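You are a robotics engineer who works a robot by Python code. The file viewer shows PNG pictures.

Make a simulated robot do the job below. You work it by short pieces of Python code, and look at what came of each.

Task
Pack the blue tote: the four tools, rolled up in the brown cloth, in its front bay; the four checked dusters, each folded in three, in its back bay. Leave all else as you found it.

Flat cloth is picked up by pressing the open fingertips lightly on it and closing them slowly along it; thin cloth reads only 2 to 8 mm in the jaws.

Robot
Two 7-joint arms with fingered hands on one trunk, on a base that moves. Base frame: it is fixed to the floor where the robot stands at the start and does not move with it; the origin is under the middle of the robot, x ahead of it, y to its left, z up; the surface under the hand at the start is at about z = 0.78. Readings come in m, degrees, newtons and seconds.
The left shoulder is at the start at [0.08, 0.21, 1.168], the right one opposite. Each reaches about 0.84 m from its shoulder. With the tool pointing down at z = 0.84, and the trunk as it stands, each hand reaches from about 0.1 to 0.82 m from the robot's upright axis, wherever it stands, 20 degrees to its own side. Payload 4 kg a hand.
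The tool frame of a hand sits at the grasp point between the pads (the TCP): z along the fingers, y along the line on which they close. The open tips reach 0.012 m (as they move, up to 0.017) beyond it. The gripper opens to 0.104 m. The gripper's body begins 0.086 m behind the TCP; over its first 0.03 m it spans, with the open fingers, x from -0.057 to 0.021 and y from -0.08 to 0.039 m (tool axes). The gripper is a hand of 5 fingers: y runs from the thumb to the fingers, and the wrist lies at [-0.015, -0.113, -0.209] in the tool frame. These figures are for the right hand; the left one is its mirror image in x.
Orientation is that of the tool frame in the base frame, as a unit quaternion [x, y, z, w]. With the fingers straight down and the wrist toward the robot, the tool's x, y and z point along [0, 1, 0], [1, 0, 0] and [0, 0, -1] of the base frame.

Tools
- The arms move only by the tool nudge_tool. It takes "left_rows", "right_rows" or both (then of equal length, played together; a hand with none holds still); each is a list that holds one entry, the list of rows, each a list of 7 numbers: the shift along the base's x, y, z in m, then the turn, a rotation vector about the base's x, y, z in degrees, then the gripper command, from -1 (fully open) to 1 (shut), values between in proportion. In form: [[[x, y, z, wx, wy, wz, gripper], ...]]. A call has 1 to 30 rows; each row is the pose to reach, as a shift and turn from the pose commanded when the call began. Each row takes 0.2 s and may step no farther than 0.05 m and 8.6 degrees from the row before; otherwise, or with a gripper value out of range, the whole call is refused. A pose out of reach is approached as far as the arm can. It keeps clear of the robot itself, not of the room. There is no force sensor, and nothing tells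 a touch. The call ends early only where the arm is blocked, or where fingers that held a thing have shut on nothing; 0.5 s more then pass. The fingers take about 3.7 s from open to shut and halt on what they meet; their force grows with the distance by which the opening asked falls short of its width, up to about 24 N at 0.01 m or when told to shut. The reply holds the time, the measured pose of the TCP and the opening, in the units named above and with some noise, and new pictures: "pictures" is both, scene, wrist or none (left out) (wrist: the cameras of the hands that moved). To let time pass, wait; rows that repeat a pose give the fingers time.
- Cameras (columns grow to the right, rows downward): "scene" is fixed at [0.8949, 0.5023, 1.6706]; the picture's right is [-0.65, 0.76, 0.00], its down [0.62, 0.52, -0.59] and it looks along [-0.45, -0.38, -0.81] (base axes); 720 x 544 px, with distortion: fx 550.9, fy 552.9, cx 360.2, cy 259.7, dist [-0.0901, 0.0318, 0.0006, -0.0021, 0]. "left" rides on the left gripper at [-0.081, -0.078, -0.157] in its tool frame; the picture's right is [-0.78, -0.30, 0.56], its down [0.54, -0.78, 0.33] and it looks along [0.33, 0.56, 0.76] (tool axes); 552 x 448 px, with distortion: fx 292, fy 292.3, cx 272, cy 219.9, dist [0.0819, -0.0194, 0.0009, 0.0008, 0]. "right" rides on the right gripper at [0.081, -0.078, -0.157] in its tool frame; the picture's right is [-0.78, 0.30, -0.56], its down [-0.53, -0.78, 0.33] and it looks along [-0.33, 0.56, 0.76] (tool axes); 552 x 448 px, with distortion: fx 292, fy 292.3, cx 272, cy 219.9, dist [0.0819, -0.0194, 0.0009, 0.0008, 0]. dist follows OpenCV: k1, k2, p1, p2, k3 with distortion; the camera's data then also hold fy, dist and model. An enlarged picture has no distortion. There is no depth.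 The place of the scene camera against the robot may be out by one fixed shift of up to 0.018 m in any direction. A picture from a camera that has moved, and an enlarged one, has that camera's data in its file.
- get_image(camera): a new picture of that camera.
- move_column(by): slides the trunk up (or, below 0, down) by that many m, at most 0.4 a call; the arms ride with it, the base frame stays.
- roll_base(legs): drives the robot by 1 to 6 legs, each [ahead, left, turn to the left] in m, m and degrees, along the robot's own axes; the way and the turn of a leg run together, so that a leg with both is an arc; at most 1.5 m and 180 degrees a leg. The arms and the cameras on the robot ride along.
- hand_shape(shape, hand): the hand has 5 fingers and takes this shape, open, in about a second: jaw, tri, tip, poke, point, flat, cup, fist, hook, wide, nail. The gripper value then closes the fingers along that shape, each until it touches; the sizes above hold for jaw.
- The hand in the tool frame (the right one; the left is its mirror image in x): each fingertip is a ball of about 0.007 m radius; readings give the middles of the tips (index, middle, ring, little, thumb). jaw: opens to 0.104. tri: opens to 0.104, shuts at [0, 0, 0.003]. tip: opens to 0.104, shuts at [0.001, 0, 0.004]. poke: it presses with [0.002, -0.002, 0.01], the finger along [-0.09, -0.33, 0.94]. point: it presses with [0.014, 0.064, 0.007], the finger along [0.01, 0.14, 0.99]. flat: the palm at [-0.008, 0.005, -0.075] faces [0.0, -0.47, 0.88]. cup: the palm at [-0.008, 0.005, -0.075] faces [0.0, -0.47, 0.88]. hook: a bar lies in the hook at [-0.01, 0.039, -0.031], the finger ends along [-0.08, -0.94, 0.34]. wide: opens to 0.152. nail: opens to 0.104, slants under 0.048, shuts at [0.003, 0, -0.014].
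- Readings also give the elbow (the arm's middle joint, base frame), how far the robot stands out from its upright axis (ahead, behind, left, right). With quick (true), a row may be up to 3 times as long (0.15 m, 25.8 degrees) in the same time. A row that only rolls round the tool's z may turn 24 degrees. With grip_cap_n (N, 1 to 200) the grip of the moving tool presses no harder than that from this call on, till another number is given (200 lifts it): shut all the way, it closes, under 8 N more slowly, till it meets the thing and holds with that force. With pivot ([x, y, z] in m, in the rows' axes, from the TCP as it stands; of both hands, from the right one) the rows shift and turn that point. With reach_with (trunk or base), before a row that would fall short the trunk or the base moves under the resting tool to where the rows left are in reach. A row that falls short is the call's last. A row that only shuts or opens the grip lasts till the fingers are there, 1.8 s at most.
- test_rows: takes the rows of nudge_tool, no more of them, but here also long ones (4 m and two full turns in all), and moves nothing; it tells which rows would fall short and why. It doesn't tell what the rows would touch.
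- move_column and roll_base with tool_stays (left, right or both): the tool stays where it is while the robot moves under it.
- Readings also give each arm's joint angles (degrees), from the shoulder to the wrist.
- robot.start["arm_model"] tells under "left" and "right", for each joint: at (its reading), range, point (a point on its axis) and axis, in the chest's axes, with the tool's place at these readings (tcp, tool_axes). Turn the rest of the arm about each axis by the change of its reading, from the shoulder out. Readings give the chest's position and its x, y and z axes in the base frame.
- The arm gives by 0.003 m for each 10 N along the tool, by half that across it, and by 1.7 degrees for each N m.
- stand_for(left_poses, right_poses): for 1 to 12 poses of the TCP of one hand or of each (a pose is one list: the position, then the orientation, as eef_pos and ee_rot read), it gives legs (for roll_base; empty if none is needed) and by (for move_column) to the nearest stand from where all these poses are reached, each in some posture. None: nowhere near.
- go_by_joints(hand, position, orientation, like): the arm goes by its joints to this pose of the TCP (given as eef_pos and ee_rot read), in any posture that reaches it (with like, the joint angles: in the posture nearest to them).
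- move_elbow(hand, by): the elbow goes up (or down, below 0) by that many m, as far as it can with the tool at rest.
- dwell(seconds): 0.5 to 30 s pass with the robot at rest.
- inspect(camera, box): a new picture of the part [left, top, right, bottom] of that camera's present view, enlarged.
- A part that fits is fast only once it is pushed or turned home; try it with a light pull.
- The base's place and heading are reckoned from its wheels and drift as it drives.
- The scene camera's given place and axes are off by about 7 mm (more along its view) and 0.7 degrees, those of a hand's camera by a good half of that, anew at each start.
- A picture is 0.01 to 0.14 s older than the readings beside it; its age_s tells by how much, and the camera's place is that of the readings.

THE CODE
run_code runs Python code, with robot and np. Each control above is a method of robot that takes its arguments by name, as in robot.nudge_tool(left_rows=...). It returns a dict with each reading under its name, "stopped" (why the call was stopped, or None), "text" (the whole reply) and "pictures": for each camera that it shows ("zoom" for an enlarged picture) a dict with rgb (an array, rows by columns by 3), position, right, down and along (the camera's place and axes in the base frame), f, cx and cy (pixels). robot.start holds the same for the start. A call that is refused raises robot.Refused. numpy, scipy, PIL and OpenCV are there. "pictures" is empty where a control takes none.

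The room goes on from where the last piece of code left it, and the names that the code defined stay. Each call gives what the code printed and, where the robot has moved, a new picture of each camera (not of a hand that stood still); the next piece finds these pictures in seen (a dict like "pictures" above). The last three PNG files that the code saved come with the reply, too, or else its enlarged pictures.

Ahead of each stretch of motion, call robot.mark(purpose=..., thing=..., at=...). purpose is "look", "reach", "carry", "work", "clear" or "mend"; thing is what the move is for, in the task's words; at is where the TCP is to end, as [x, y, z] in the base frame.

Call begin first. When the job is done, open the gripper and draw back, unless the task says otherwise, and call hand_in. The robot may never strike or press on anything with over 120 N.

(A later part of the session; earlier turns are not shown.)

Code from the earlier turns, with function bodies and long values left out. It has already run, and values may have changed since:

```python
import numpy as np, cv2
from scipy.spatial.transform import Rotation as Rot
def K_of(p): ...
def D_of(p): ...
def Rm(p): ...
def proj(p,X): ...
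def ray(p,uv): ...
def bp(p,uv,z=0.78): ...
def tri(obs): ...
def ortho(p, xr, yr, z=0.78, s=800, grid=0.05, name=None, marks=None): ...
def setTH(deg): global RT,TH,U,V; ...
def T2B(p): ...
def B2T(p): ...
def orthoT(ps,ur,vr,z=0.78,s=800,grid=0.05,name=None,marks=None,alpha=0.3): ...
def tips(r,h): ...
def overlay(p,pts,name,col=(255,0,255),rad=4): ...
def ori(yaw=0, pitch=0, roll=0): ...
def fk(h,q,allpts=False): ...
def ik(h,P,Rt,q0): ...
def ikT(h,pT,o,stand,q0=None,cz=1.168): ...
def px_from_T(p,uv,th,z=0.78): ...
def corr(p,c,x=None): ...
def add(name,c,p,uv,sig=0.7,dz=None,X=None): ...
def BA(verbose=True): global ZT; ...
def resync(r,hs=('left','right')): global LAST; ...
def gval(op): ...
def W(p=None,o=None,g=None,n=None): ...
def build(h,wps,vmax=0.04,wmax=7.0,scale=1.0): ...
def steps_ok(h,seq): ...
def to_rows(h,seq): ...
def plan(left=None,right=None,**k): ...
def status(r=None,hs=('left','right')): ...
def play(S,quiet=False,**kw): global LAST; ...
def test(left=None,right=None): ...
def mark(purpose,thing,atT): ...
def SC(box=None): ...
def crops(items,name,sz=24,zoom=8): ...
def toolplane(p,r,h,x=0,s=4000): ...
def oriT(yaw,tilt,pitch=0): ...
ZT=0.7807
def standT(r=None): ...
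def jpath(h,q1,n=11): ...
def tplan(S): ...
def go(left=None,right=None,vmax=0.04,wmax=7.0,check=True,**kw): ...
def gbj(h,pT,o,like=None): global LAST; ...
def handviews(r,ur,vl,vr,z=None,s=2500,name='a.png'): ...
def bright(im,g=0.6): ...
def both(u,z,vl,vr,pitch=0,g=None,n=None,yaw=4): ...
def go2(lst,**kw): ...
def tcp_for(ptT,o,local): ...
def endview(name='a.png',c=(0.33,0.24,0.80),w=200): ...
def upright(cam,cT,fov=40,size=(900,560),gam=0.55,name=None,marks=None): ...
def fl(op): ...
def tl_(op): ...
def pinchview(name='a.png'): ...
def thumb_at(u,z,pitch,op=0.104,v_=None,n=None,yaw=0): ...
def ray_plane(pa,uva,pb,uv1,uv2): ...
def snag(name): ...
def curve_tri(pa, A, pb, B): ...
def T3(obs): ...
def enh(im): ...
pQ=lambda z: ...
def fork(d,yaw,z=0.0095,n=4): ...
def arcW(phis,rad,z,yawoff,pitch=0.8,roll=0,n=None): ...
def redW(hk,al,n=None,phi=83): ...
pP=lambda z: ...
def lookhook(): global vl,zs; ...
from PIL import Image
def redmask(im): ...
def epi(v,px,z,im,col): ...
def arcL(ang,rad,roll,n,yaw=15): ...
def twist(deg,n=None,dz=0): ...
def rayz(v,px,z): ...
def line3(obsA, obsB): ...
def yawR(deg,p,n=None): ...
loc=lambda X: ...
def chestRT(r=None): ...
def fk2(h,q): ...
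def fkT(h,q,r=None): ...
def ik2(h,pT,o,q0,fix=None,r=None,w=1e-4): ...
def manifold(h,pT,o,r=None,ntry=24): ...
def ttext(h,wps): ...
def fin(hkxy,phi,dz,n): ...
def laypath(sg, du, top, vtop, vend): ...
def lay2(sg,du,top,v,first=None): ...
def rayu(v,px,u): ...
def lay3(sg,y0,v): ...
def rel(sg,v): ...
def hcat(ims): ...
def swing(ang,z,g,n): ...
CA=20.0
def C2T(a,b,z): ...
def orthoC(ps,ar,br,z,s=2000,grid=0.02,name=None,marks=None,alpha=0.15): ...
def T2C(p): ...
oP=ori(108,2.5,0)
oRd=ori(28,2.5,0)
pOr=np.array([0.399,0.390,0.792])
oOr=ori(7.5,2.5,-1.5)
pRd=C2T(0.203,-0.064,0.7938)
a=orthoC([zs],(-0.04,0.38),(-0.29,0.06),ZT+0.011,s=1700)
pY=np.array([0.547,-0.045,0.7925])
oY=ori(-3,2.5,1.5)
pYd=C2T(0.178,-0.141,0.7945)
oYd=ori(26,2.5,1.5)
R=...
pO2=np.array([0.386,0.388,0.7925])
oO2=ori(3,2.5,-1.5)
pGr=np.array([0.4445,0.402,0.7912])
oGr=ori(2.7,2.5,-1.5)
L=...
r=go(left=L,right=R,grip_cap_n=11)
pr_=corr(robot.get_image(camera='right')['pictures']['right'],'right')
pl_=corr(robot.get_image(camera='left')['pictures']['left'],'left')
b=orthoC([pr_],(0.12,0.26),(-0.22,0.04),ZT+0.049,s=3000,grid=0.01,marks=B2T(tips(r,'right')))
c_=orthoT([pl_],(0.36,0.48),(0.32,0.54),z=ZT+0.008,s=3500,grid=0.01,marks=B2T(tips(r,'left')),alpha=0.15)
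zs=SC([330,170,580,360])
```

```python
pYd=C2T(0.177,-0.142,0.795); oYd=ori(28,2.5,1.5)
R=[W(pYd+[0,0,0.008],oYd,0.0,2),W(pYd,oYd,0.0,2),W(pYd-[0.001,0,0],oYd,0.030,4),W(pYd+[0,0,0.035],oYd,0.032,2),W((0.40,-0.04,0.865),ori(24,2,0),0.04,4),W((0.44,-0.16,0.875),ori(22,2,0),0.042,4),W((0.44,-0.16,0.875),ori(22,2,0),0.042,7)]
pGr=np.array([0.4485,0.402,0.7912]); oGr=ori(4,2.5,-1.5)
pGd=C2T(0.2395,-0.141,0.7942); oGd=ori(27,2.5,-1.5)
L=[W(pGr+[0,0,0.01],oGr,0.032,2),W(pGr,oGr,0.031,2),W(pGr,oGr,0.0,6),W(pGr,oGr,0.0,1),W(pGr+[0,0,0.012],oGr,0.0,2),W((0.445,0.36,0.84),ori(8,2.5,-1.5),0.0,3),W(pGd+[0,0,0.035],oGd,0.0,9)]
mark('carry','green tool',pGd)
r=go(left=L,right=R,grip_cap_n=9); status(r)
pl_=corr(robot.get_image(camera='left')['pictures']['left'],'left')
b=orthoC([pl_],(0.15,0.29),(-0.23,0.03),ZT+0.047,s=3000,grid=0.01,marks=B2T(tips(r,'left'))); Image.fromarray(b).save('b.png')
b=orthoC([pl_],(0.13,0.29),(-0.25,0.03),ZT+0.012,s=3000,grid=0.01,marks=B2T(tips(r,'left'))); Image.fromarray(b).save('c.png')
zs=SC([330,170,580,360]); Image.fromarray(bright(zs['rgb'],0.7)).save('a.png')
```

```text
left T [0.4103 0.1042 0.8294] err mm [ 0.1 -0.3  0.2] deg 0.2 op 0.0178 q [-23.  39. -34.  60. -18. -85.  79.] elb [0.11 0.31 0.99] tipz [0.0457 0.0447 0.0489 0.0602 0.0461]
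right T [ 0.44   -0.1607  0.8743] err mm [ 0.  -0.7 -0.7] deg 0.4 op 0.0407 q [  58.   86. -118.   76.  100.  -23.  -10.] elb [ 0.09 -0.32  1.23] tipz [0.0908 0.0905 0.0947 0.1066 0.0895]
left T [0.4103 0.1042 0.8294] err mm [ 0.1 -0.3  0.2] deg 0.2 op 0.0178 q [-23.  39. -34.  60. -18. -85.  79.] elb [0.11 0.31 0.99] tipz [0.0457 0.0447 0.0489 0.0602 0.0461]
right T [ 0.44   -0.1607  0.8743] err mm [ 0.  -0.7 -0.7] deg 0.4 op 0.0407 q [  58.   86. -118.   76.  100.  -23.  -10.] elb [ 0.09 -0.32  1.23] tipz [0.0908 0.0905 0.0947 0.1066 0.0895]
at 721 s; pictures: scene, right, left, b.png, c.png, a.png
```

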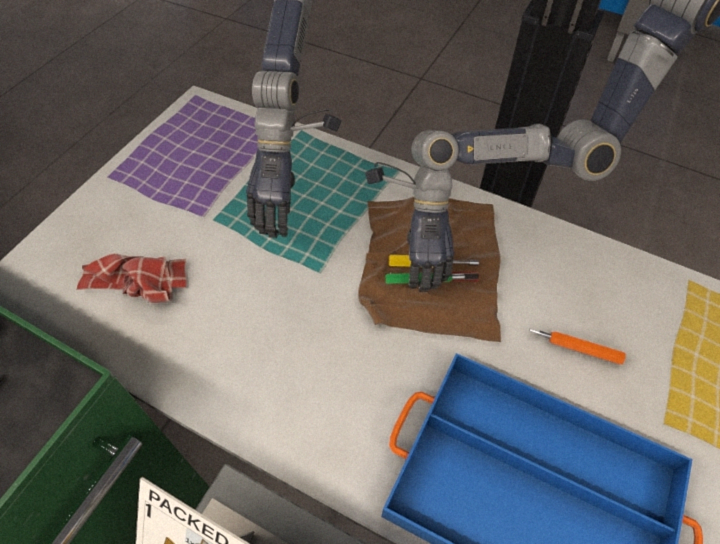

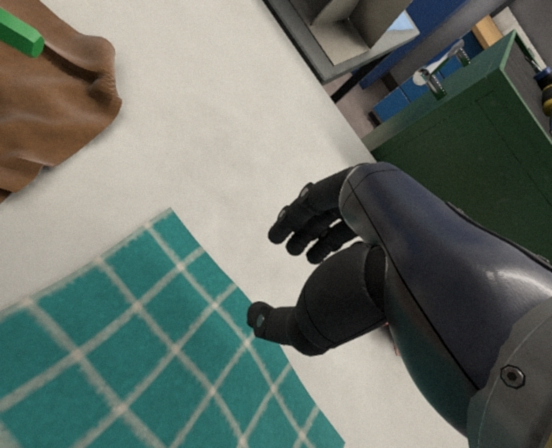

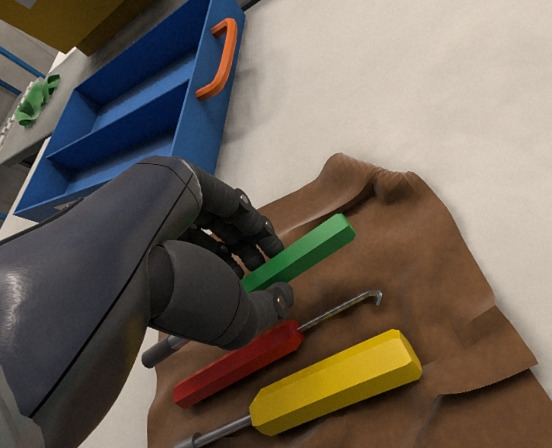

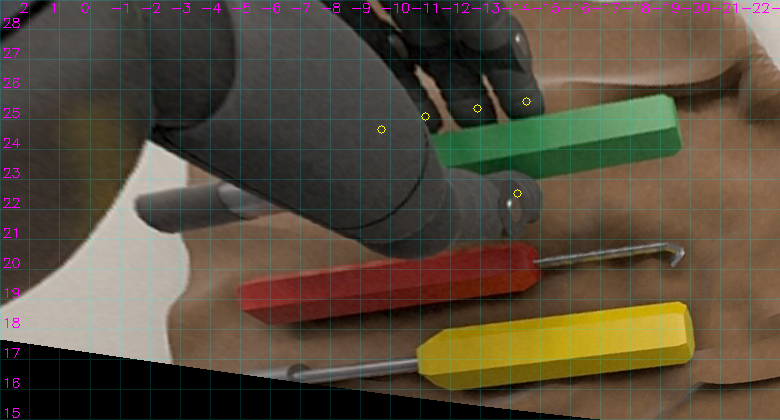

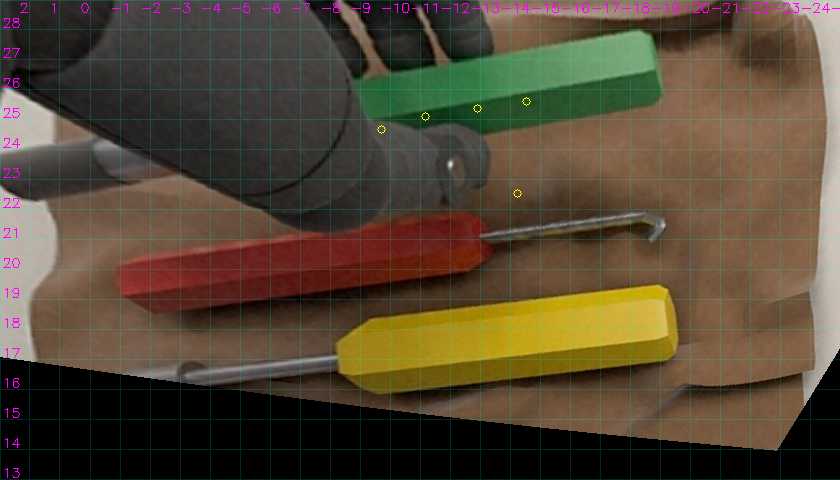

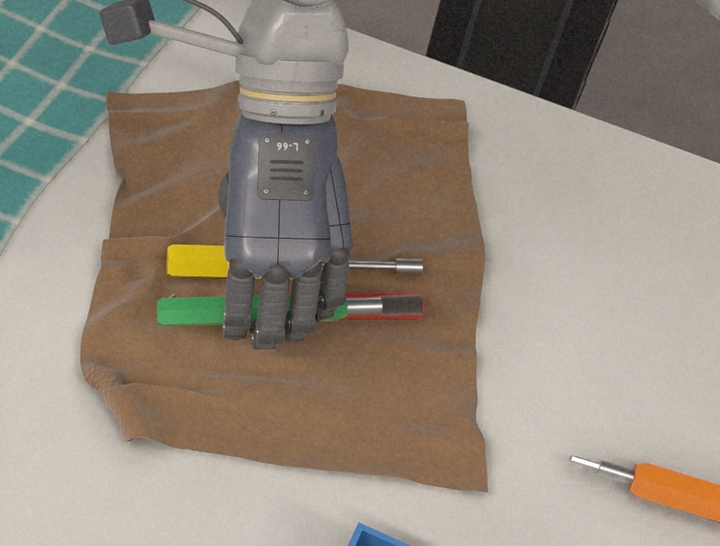

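```python
pGd=C2T(0.2365,-0.142,0.7938); oGd=ori(25,2.5,-1.5)
pO3=np.array([0.382,0.437,0.792]); oO3=ori(6,2.5,-1.5)
L=[W(pGd+[0,0,0.008],oGd,0.0,2),W(pGd,oGd,0.0,2),W(pGd,oGd,0.027,4),W(pGd+[0,0,0.038],oGd,0.03,2),W((0.40,0.27,0.86),ori(15,2.5,-1.5),0.04,5),W(pO3+[0,0,0.035],oO3,0.038,6)]
mark('reach','orange tool',pO3)
r=go(left=L); status(r,['left'])
pl_=corr(robot.get_image(camera='left')['pictures']['left'],'left')
c_=orthoT([pl_],(0.34,0.43),(0.32,0.54),z=ZT+0.011,s=3500,grid=0.01,marks=B2T(tips(r,'left')),alpha=0.15); Image.fromarray(bright(c_,0.7)).save('c.png')
zs=SC([350,200,520,340]); orthoC([zs],(0.10,0.36),(-0.27,0.05),ZT+0.012,s=2600,grid=0.01,name='b.png',alpha=0.1)
```

```text
left T [0.3819 0.4364 0.8267] err mm [-0.1 -0.6 -0.3] deg 0.2 op 0.0385 q [ 31.  12. -20.  93.   9. -65.  -5.] elb [-0.03  0.39  0.94] tipz [0.044  0.0431 0.0464 0.0579 0.0421]
left T [0.3819 0.4364 0.8267] err mm [-0.1 -0.6 -0.3] deg 0.2 op 0.0385 q [ 31.  12. -20.  93.   9. -65.  -5.] elb [-0.03  0.39  0.94] tipz [0.044  0.0431 0.0464 0.0579 0.0421]
at 727 s; pictures: scene, left, c.png, b.png
```

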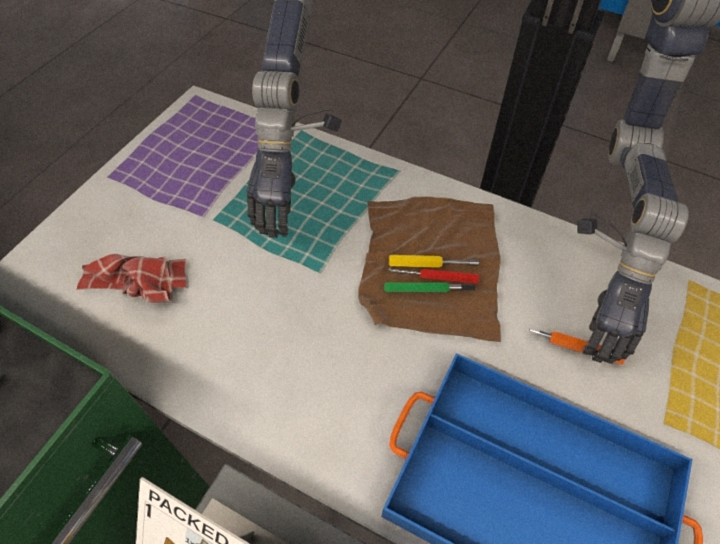

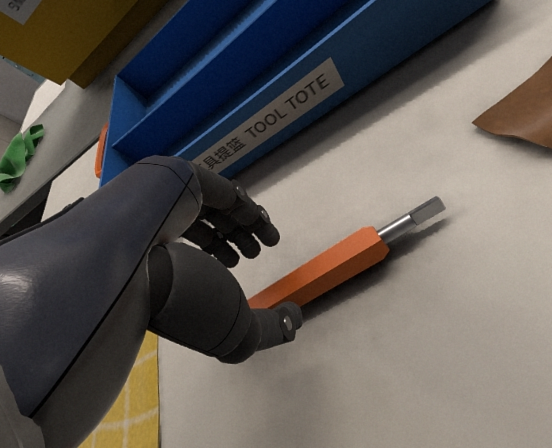

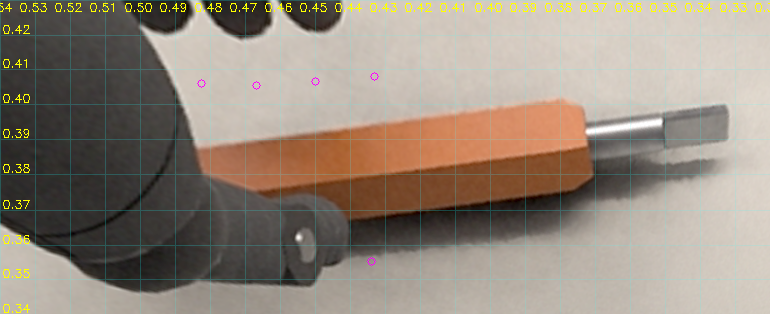

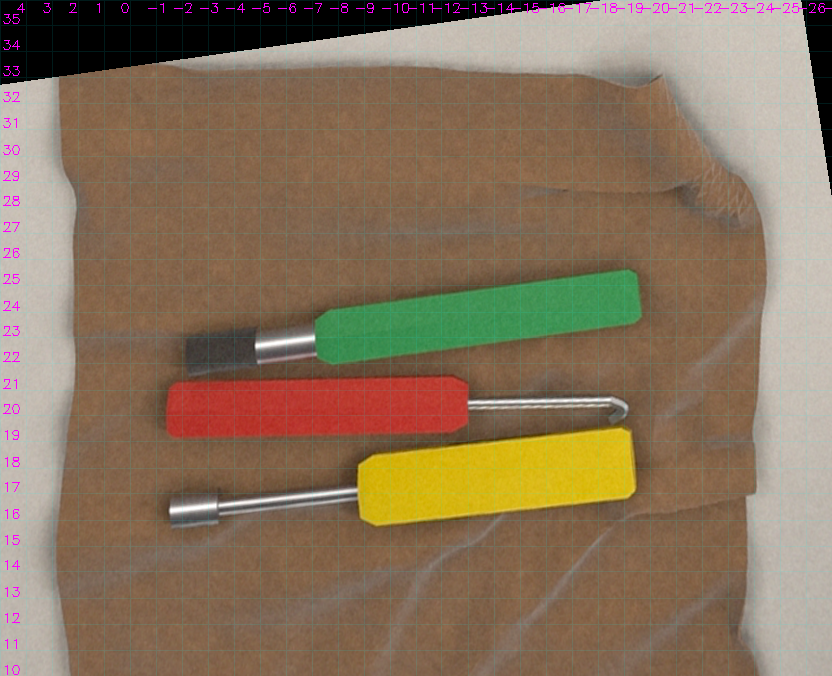

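```python
pO3=np.array([0.382,0.437,0.792]); oO3=ori(7,2.5,-1.5)
pOd=C2T(0.2185,-0.093,ZT+0.0325); oOd=ori(23,2.5,-1.5)
L=[W(pO3+[0,0,0.01],oO3,0.036,2),W(pO3,oO3,0.035,2),W(pO3,oO3,0.0,5),W(pO3,oO3,0.0,1),W(pO3+[0,-0.003,0.02],oO3,0.0,2),W((0.38,0.30,0.85),ori(14,2.5,-1.5),0.0,4),W(pOd+[0,0,0.022],oOd,0.0,6)]
mark('carry','orange tool',pOd)
r=go(left=L,grip_cap_n=11); status(r,['left'])
pl_=corr(robot.get_image(camera='left')['pictures']['left'],'left')
b=orthoC([pl_],(0.15,0.29),(-0.23,0.03),ZT+0.054,s=3000,grid=0.01,marks=B2T(tips(r,'left'))); Image.fromarray(b).save('b.png')
zs=SC([350,200,520,340]); Image.fromarray(bright(zs['rgb'],0.7)).save('a.png')
```

```text
left T [0.3743 0.1422 0.8349] err mm [ 0.2 -0.1 -0.3] deg 0.3 op 0.0248 q [-14.  29. -37.  77. -20. -87.  72.] elb [0.07 0.35 0.97] tipz [0.0517 0.0507 0.054  0.0657 0.0514]
left T [0.3743 0.1422 0.8349] err mm [ 0.2 -0.1 -0.3] deg 0.3 op 0.0248 q [-14.  29. -37.  77. -20. -87.  72.] elb [0.07 0.35 0.97] tipz [0.0517 0.0507 0.054  0.0657 0.0514]
at 733 s; pictures: scene, left, b.png, a.png
```

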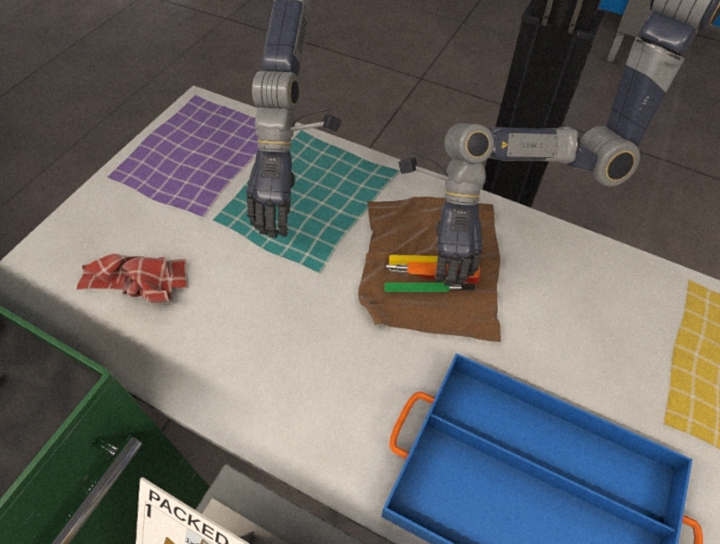

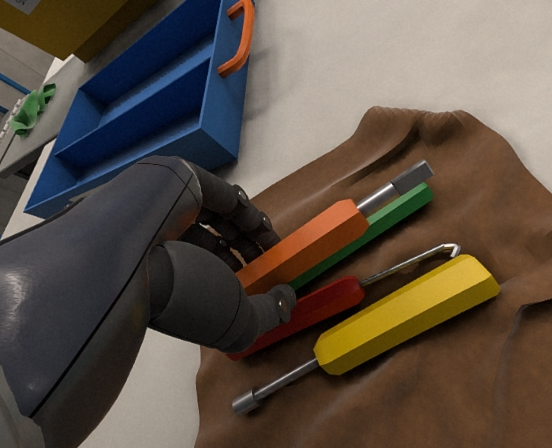

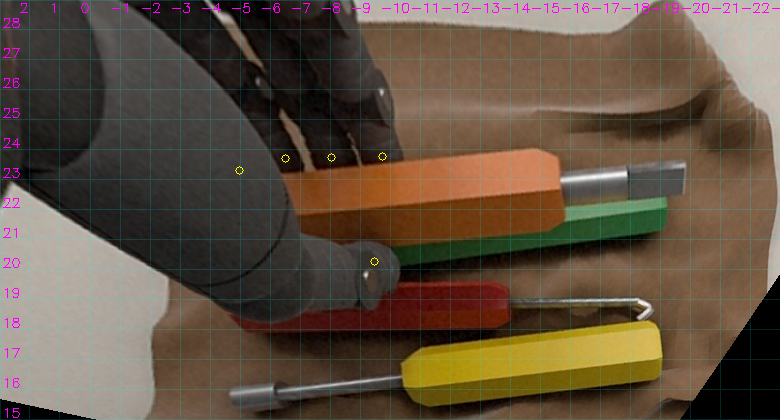

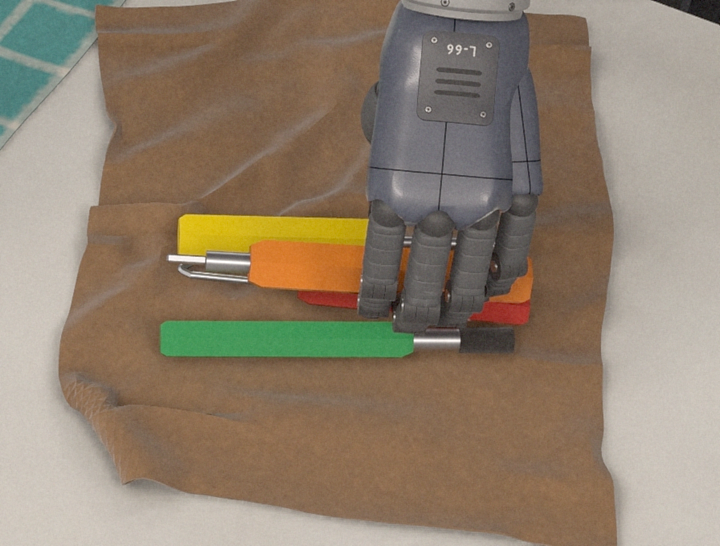

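```python
pOd=C2T(0.2165,-0.090,ZT+0.0315); oOd=ori(22,2.5,-1.5)
oFL=ori(-50,1.5,0); oFR=ori(70,1.5,0)
pFL=C2T(0.3135,-0.0045,0.7924); pFR=C2T(0.297,-0.208,0.7935)
L=[W(pOd+[0,0,0.006],oOd,0.0,2),W(pOd,oOd,0.0,2),W(pOd,oOd,0.035,4),W(pOd+[0,0,0.035],oOd,0.036,2),W(C2T(0.28,-0.02,0.865),ori(-20,2,0),0.036,7),W(pFL+[0,0,0.03],oFL,0.034,6)]
R=[W((0.44,-0.16,0.875),ori(22,2,0),0.042,10),W((0.48,-0.06,0.87),ori(50,2,0),0.036,7),W(pFR+[0,0,0.035],oFR,0.034,6)]
print(ttext('left',L),ttext('right',R))
r=go(left=L,right=R); status(r)
pr_=corr(robot.get_image(camera='right')['pictures']['right'],'right'); pl_=corr(robot.get_image(camera='left')['pictures']['left'],'left')
a=orthoC([pl_],(0.24,0.37),(-0.07,0.06),ZT+0.004,s=4000,grid=0.01,marks=B2T(tips(r,'left'))); b=orthoC([pr_],(0.24,0.37),(-0.27,-0.14),ZT+0.008,s=4000,grid=0.01,marks=B2T(tips(r,'right')))
Image.fromarray(hcat([a,b])).save('b.png')
zs=SC([340,200,520,350]); Image.fromarray(bright(zs['rgb'],0.7)).save('a.png')
```

```text
(23, 'every row is in reach') (23, 'every row is in reach')
left T [0.4331 0.2585 0.8222] err mm [ 0.   0.5 -0.2] deg 0.2 op 0.0355 q [ 22.  34. -38.  69.  44. -66. -41.] elb [0.08 0.43 0.98] tipz [0.0384 0.0383 0.0426 0.0532 0.0388]
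right T [0.4872 0.0596 0.8282] err mm [-0.  -1.5 -0.3] deg 0.4 op 0.0344 q [ 21.  69. -95.  39. 118. -50. -69.] elb [ 0.2  -0.18  1.13] tipz [0.0438 0.0444 0.0481 0.0606 0.0436]
left T [0.4331 0.2585 0.8222] err mm [ 0.   0.5 -0.2] deg 0.2 op 0.0355 q [ 22.  34. -38.  69.  44. -66. -41.] elb [0.08 0.43 0.98] tipz [0.0384 0.0383 0.0426 0.0532 0.0388]
right T [0.4872 0.0596 0.8282] err mm [-0.  -1.5 -0.3] deg 0.4 op 0.0344 q [ 21.  69. -95.  39. 118. -50. -69.] elb [ 0.2  -0.18  1.13] tipz [0.0438 0.0444 0.0481 0.0606 0.0436]
at 739 s; pictures: scene, right, left, b.png, a.png
```

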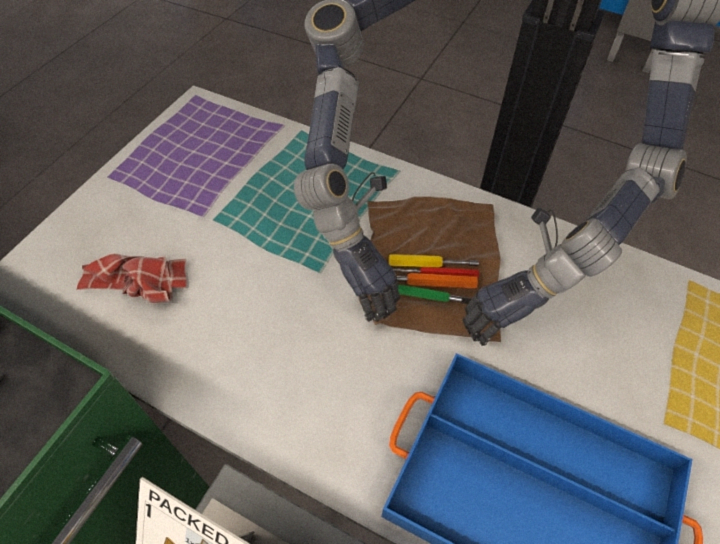

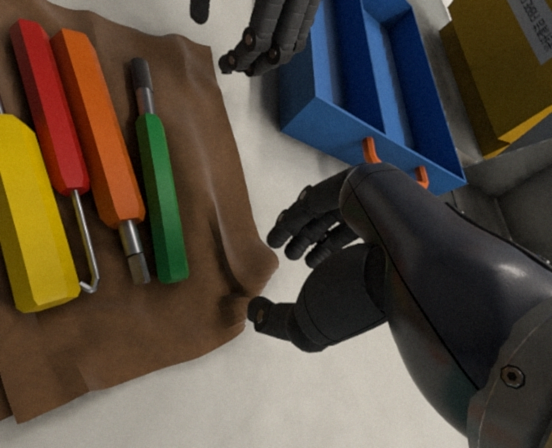

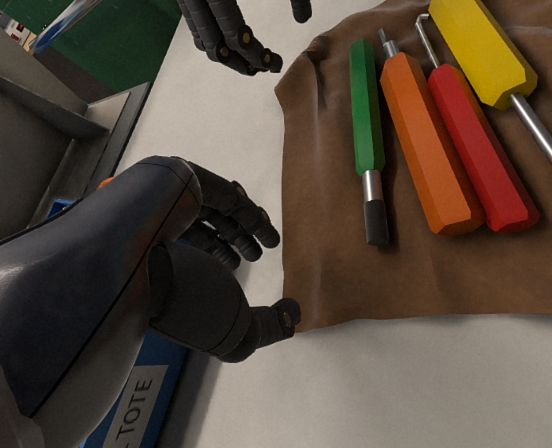

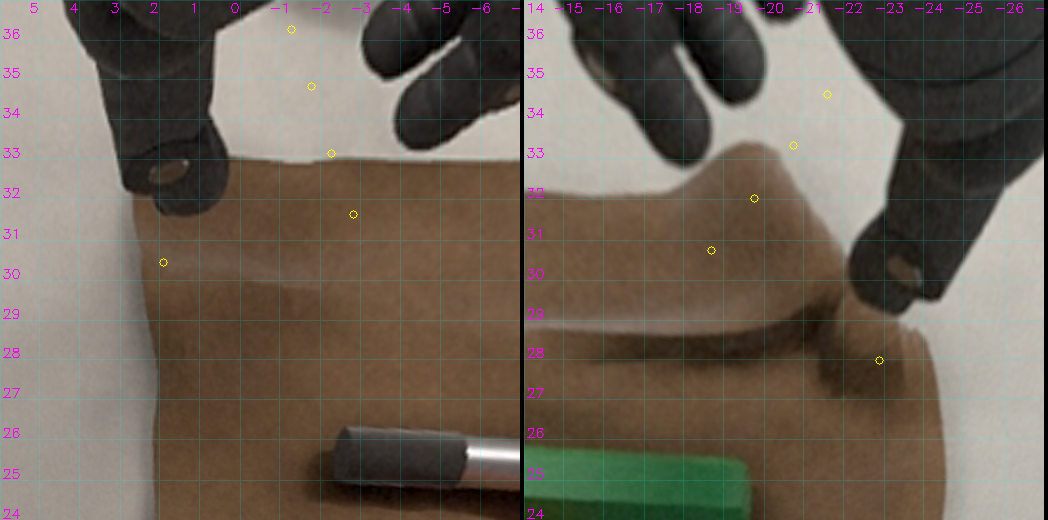

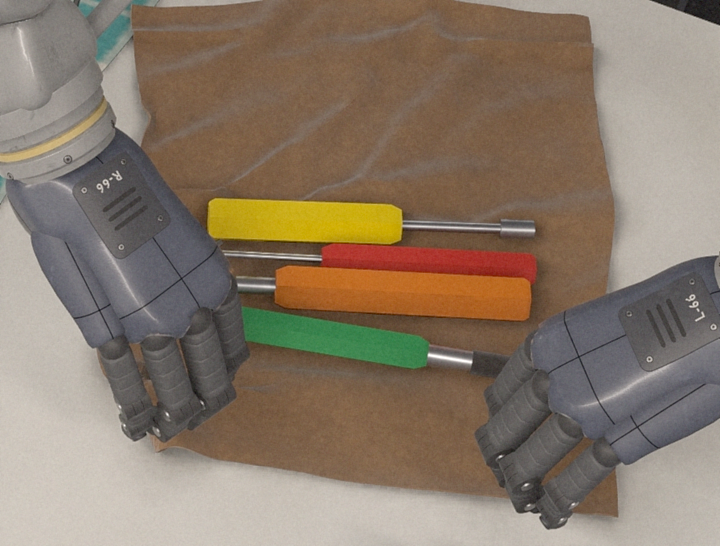

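```python
pFL=C2T(0.3125,-0.0075,0.7924); pFR=C2T(0.296,-0.207,0.7935)
oFL2=ori(-50,3,0); oFR2=ori(70,3,0)
pFL2=C2T(0.3155,-0.017,0.7924); pFR2=C2T(0.300,-0.2015,0.7935)
L=[W(pFL+[0,0,0.006],oFL,0.034,2),W(pFL,oFL,0.034,2),W(pFL2,oFL2,0.0,12)]
R=[W(pFR+[0,0,0.007],oFR,0.034,2),W(pFR,oFR,0.034,2),W(pFR2,oFR2,0.0,12)]
mark('reach','far corners of the brown cloth',pFL)
r=go(left=L,right=R,grip_cap_n=14); status(r)
pinchview('a.png')
```

```text
left T [0.4391 0.2464 0.7921] err mm [-0.2 -0.5 -0.3] deg 0.2 op 0.0052 q [ 20.  33. -38.  64.  46. -59. -44.] elb [0.08 0.43 0.98] tipz [0.0082 0.0086 0.011  0.024  0.0108]
right T [0.4885 0.0674 0.7935] err mm [ 0.7 -0.8  0. ] deg 0.2 op 0.0081 q [ 17.  64. -90.  31. 119. -50. -76.] elb [ 0.19 -0.15  1.11] tipz [0.0105 0.0101 0.0132 0.0255 0.0122]
left T [0.4391 0.2464 0.7921] err mm [-0.2 -0.5 -0.3] deg 0.2 op 0.0052 q [ 20.  33. -38.  64.  46. -59. -44.] elb [0.08 0.43 0.98] tipz [0.0082 0.0086 0.011  0.024  0.0108]
right T [0.4885 0.0674 0.7935] err mm [ 0.7 -0.8  0. ] deg 0.2 op 0.0081 q [ 17.  64. -90.  31. 119. -50. -76.] elb [ 0.19 -0.15  1.11] tipz [0.0105 0.0101 0.0132 0.0255 0.0122]
at 743 s; pictures: scene, right, left, a.png
```

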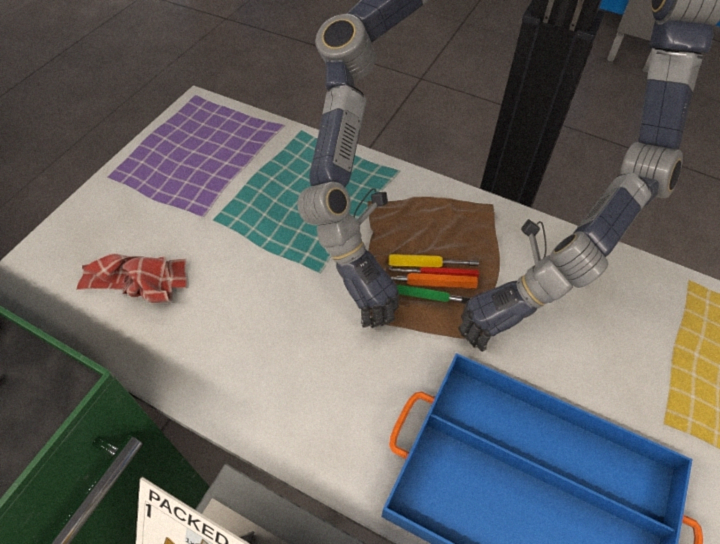

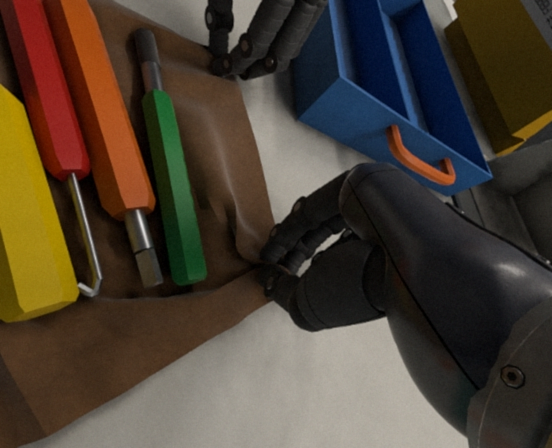

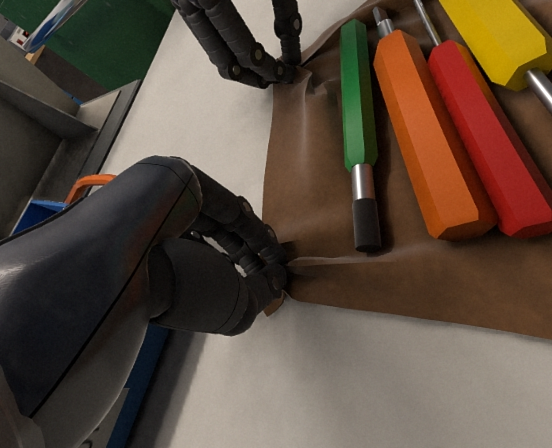

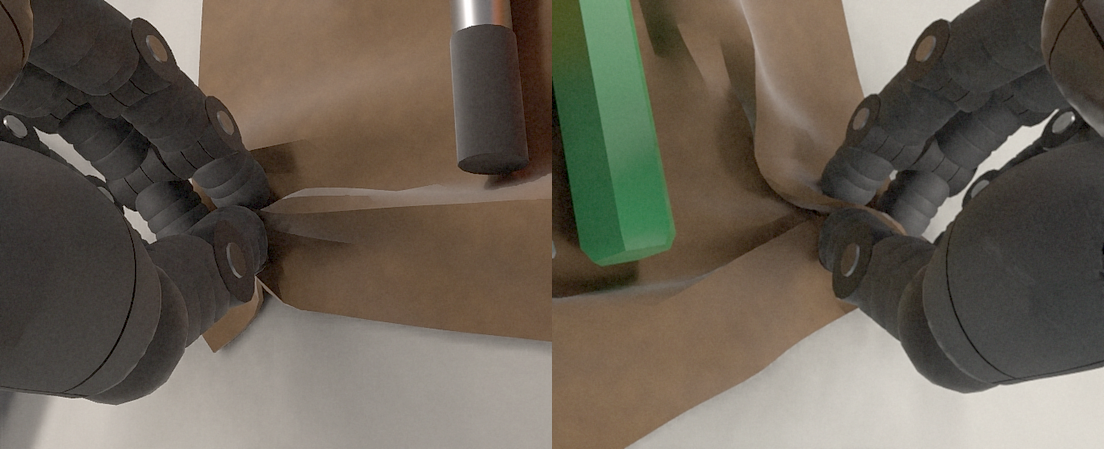

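```python
def fw(a,z,n,da=-0.011,dz=-0.006,bl=-0.014,br=-0.204,oL=None,oR=None,g=0.0):
    return W(C2T(a,bl,ZT+z),oL or oFL2,g,n),W(C2T(a+da,br,ZT+z+dz),oR or oFR2,g,n)
P=[fw(0.305,0.043,3,da=-0.014,dz=-0.004,bl=-0.017,br=-0.202),fw(0.275,0.069,3,da=-0.009,dz=-0.007,bl=-0.016,br=-0.203),fw(0.24,0.079,4,da=-0.002,dz=-0.009)]
mark('work','far flap of the brown cloth',P[-1][0]['p'])
r=go2(P); status(r)
pl_=robot.get_image(camera='left')['pictures']['left']
vl=upright('left',C2T(0.225,-0.10,ZT+0.025),fov=50,name='b.png',size=(800,600),gam=0.5)
vr=upright('right',C2T(0.225,-0.11,ZT+0.025),fov=50,name='c.png',size=(800,600),gam=0.5)
zs=SC([340,200,520,350]); Image.fromarray(bright(zs['rgb'],0.7)).save('a.png')
```

```text
left T [0.3676 0.2236 0.8596] err mm [ 0.3 -0.3 -0.1] deg 0.2 op 0.0052 q [ 24.  23. -40.  90.  36. -73. -32.] elb [0.03 0.42 0.96] tipz [0.0758 0.0761 0.0789 0.0915 0.0782]
right T [0.4305 0.0434 0.8504] err mm [ 0.1 -1.3 -0.3] deg 0.2 op 0.0056 q [  36.   71. -101.   62.  114.  -45.  -60.] elb [ 0.16 -0.24  1.14] tipz [0.0663 0.0663 0.0701 0.0824 0.0682]
left T [0.3676 0.2236 0.8596] err mm [ 0.3 -0.3 -0.1] deg 0.2 op 0.0052 q [ 24.  23. -40.  90.  36. -73. -32.] elb [0.03 0.42 0.96] tipz [0.0758 0.0761 0.0789 0.0915 0.0782]
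right T [0.4305 0.0434 0.8504] err mm [ 0.1 -1.3 -0.3] deg 0.2 op 0.0056 q [  36.   71. -101.   62.  114.  -45.  -60.] elb [ 0.16 -0.24  1.14] tipz [0.0663 0.0663 0.0701 0.0824 0.0682]
at 746 s; pictures: scene, right, left, b.png, c.png, a.png
```

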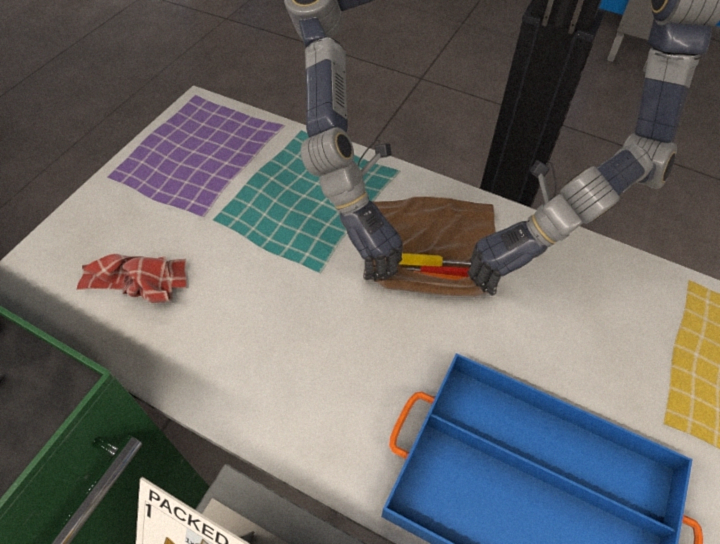

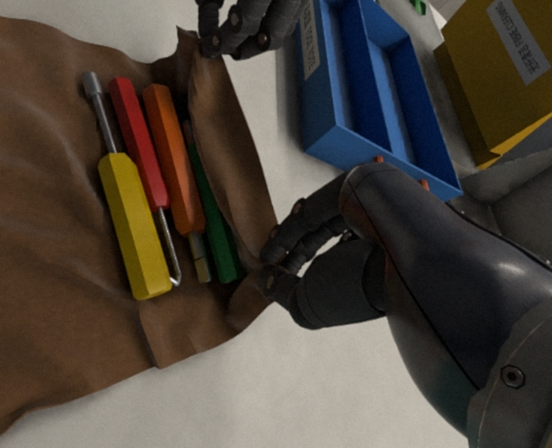

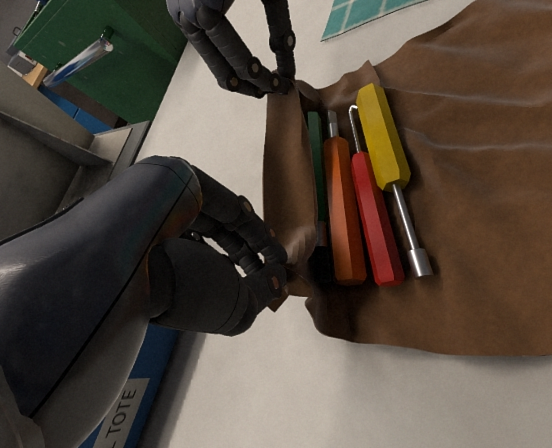

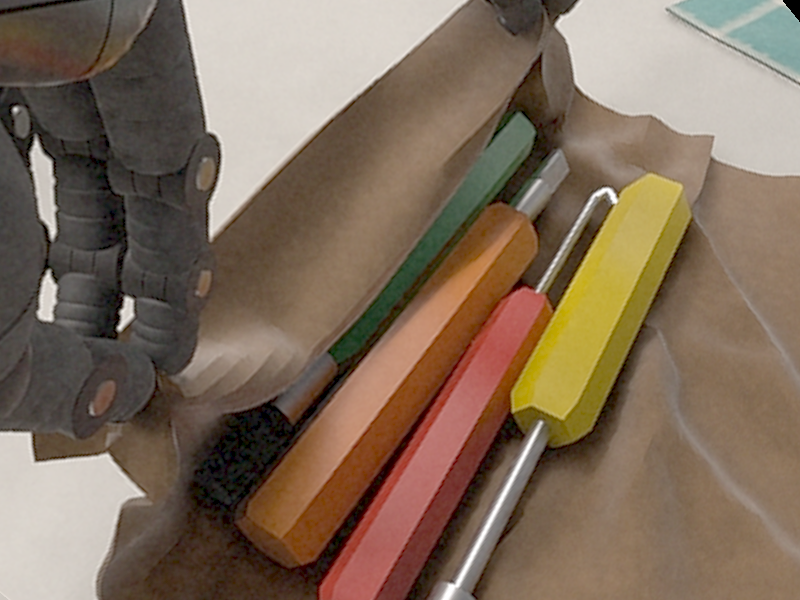

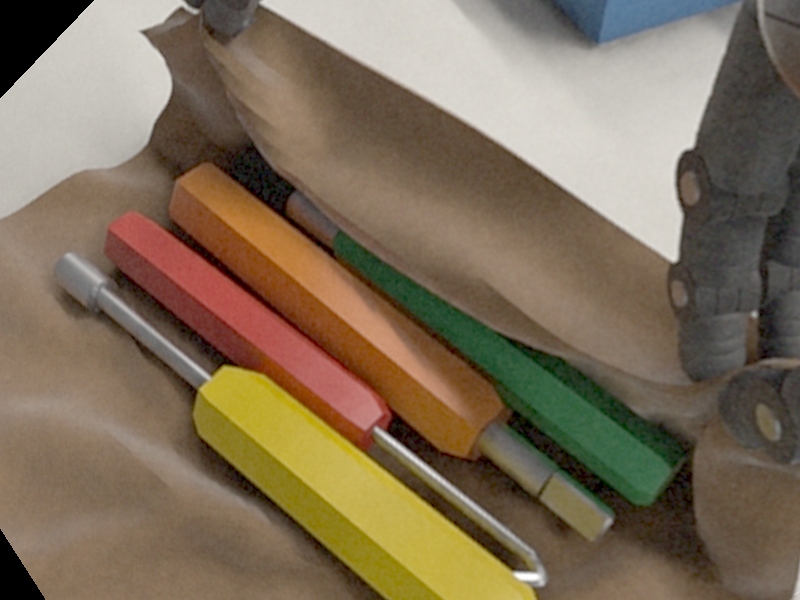

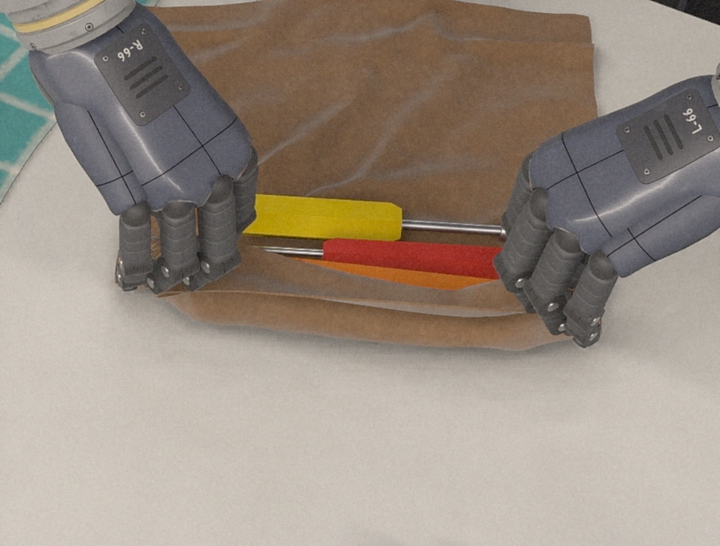

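```python
P=[fw(0.232,0.089,2,da=0.0,dz=-0.008,bl=-0.011,br=-0.207),fw(0.21,0.092,3,da=0.004,dz=-0.007,bl=-0.009,br=-0.208)]
r=go2(P); status(r)
vl=upright('left',C2T(0.215,-0.10,ZT+0.025),fov=50,name='b.png',size=(800,600),gam=0.5)
vr=upright('right',C2T(0.215,-0.11,ZT+0.025),fov=50,name='c.png',size=(800,600),gam=0.5)
zs=SC([340,200,520,350]); Image.fromarray(bright(zs['rgb'],0.7)).save('a.png')
```

```text
left T [0.3374 0.2179 0.8727] err mm [-0.1 -0.5  0. ] deg 0.2 op 0.0052 q [ 25.  19. -40.  98.  33. -77. -30.] elb [0.01 0.41 0.95] tipz [0.0889 0.0892 0.092  0.1046 0.0913]
right T [0.409  0.0312 0.8652] err mm [-0.2 -1.5 -0.5] deg 0.2 op 0.0056 q [  42.   73. -102.   70.  111.  -45.  -56.] elb [ 0.14 -0.26  1.15] tipz [0.0811 0.0811 0.0849 0.0972 0.083 ]
left T [0.3374 0.2179 0.8727] err mm [-0.1 -0.5  0. ] deg 0.2 op 0.0052 q [ 25.  19. -40.  98.  33. -77. -30.] elb [0.01 0.41 0.95] tipz [0.0889 0.0892 0.092  0.1046 0.0913]
right T [0.409  0.0312 0.8652] err mm [-0.2 -1.5 -0.5] deg 0.2 op 0.0056 q [  42.   73. -102.   70.  111.  -45.  -56.] elb [ 0.14 -0.26  1.15] tipz [0.0811 0.0811 0.0849 0.0972 0.083 ]
at 750 s; pictures: scene, right, left, b.png, c.png, a.png
```

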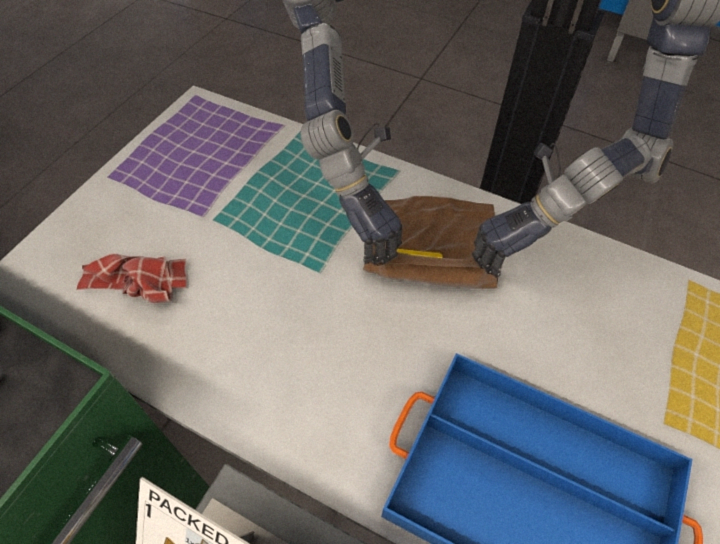

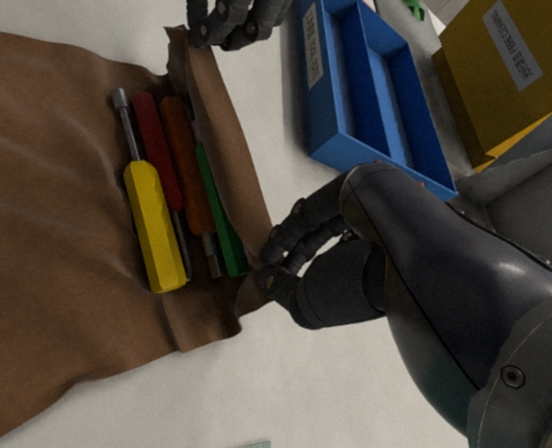

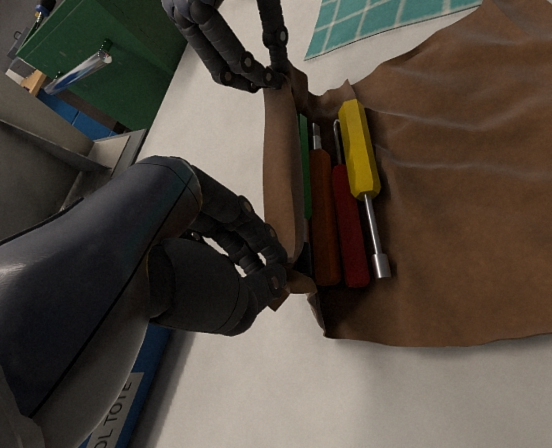

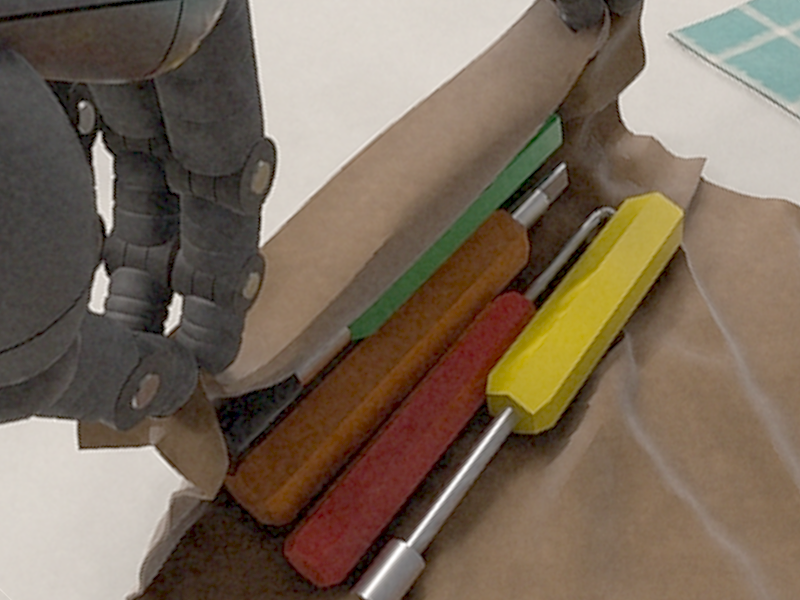

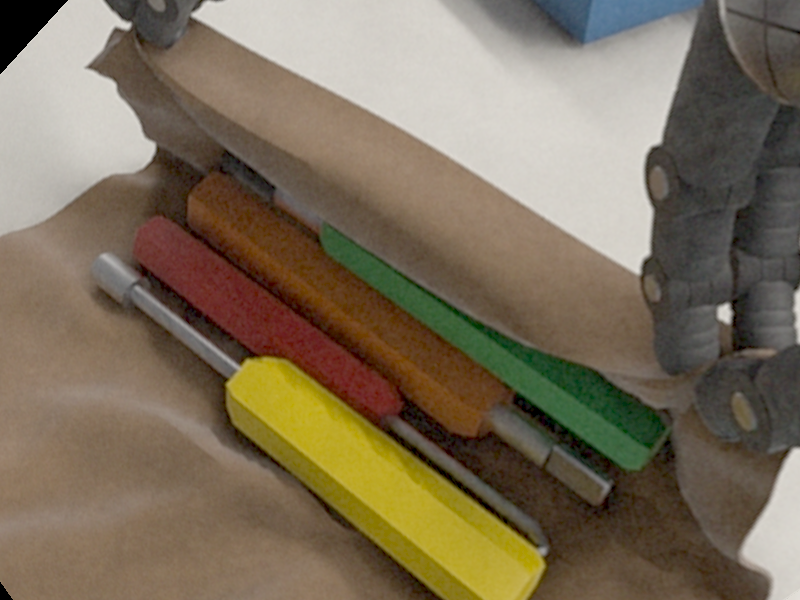

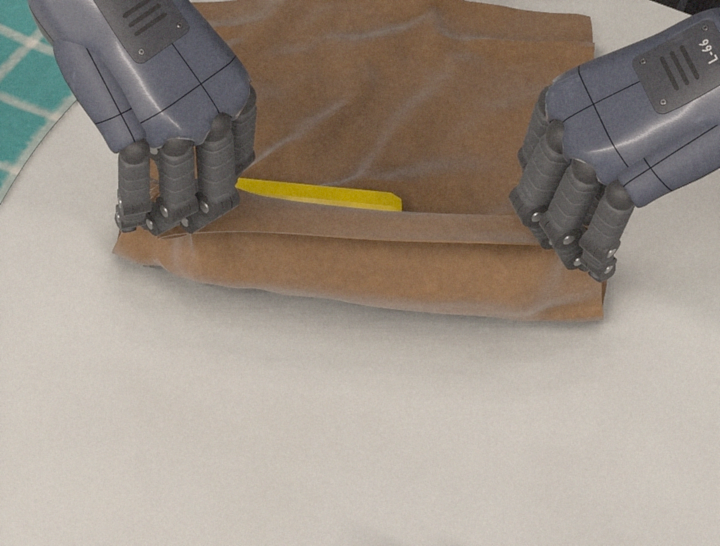

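```python
def tipC(o,deg):
    # rotate about the roll's axis so that the fingers point to the far side
    ax=T2B(np.array([np.sin(np.radians(CA)),-np.cos(np.radians(CA)),0.0])); return Rot.from_rotvec(np.radians(deg)*ax)*o
print(B2T(tipC(oFL2,45).apply([0,0,1])))
P=[fw(0.186,0.078,3,da=0.004,dz=-0.004,bl=-0.008,br=-0.208,oL=tipC(oFL2,20),oR=tipC(oFR2,20)),fw(0.168,0.05,4,da=0.005,dz=0,bl=-0.008,br=-0.208,oL=tipC(oFL2,45),oR=tipC(oFR2,45))]
print(ttext('left',[p[0] for p in P]),ttext('right',[p[1] for p in P]))
r=go2(P); status(r)
vl=upright('left',C2T(0.19,-0.10,ZT+0.025),fov=50,name='b.png',size=(800,600),gam=0.5)
zs=SC([340,180,520,330]); Image.fromarray(bright(zs['rgb'],0.7)).save('a.png')
```

```text
[ 0.6923  0.1996 -0.6935]
(7, 'every row is in reach') (7, 'every row is in reach')
left T [0.2972 0.2047 0.8301] err mm [-0.4 -0.2 -0.6] deg 0.2 op 0.0052 q [ 18. -24. -33. 103.   9. -17. -70.] elb [-0.19  0.33  0.97] tipz [0.0457 0.0564 0.0685 0.0881 0.0479]
right T [0.3708 0.0175 0.8304] err mm [ 0.  -1.2 -0.3] deg 0.2 op 0.0048 q [  85.   30. -102.   81.  114.  -38. -128.] elb [-0.06 -0.21  0.98] tipz [0.0475 0.0568 0.0655 0.0838 0.0454]
left T [0.2972 0.2047 0.8301] err mm [-0.4 -0.2 -0.6] deg 0.2 op 0.0052 q [ 18. -24. -33. 103.   9. -17. -70.] elb [-0.19  0.33  0.97] tipz [0.0457 0.0564 0.0685 0.0881 0.0479]
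right T [0.3708 0.0175 0.8304] err mm [ 0.  -1.2 -0.3] deg 0.2 op 0.0048 q [  85.   30. -102.   81.  114.  -38. -128.] elb [-0.06 -0.21  0.98] tipz [0.0475 0.0568 0.0655 0.0838 0.0454]
at 756 s; pictures: scene, right, left, b.png, a.png
```

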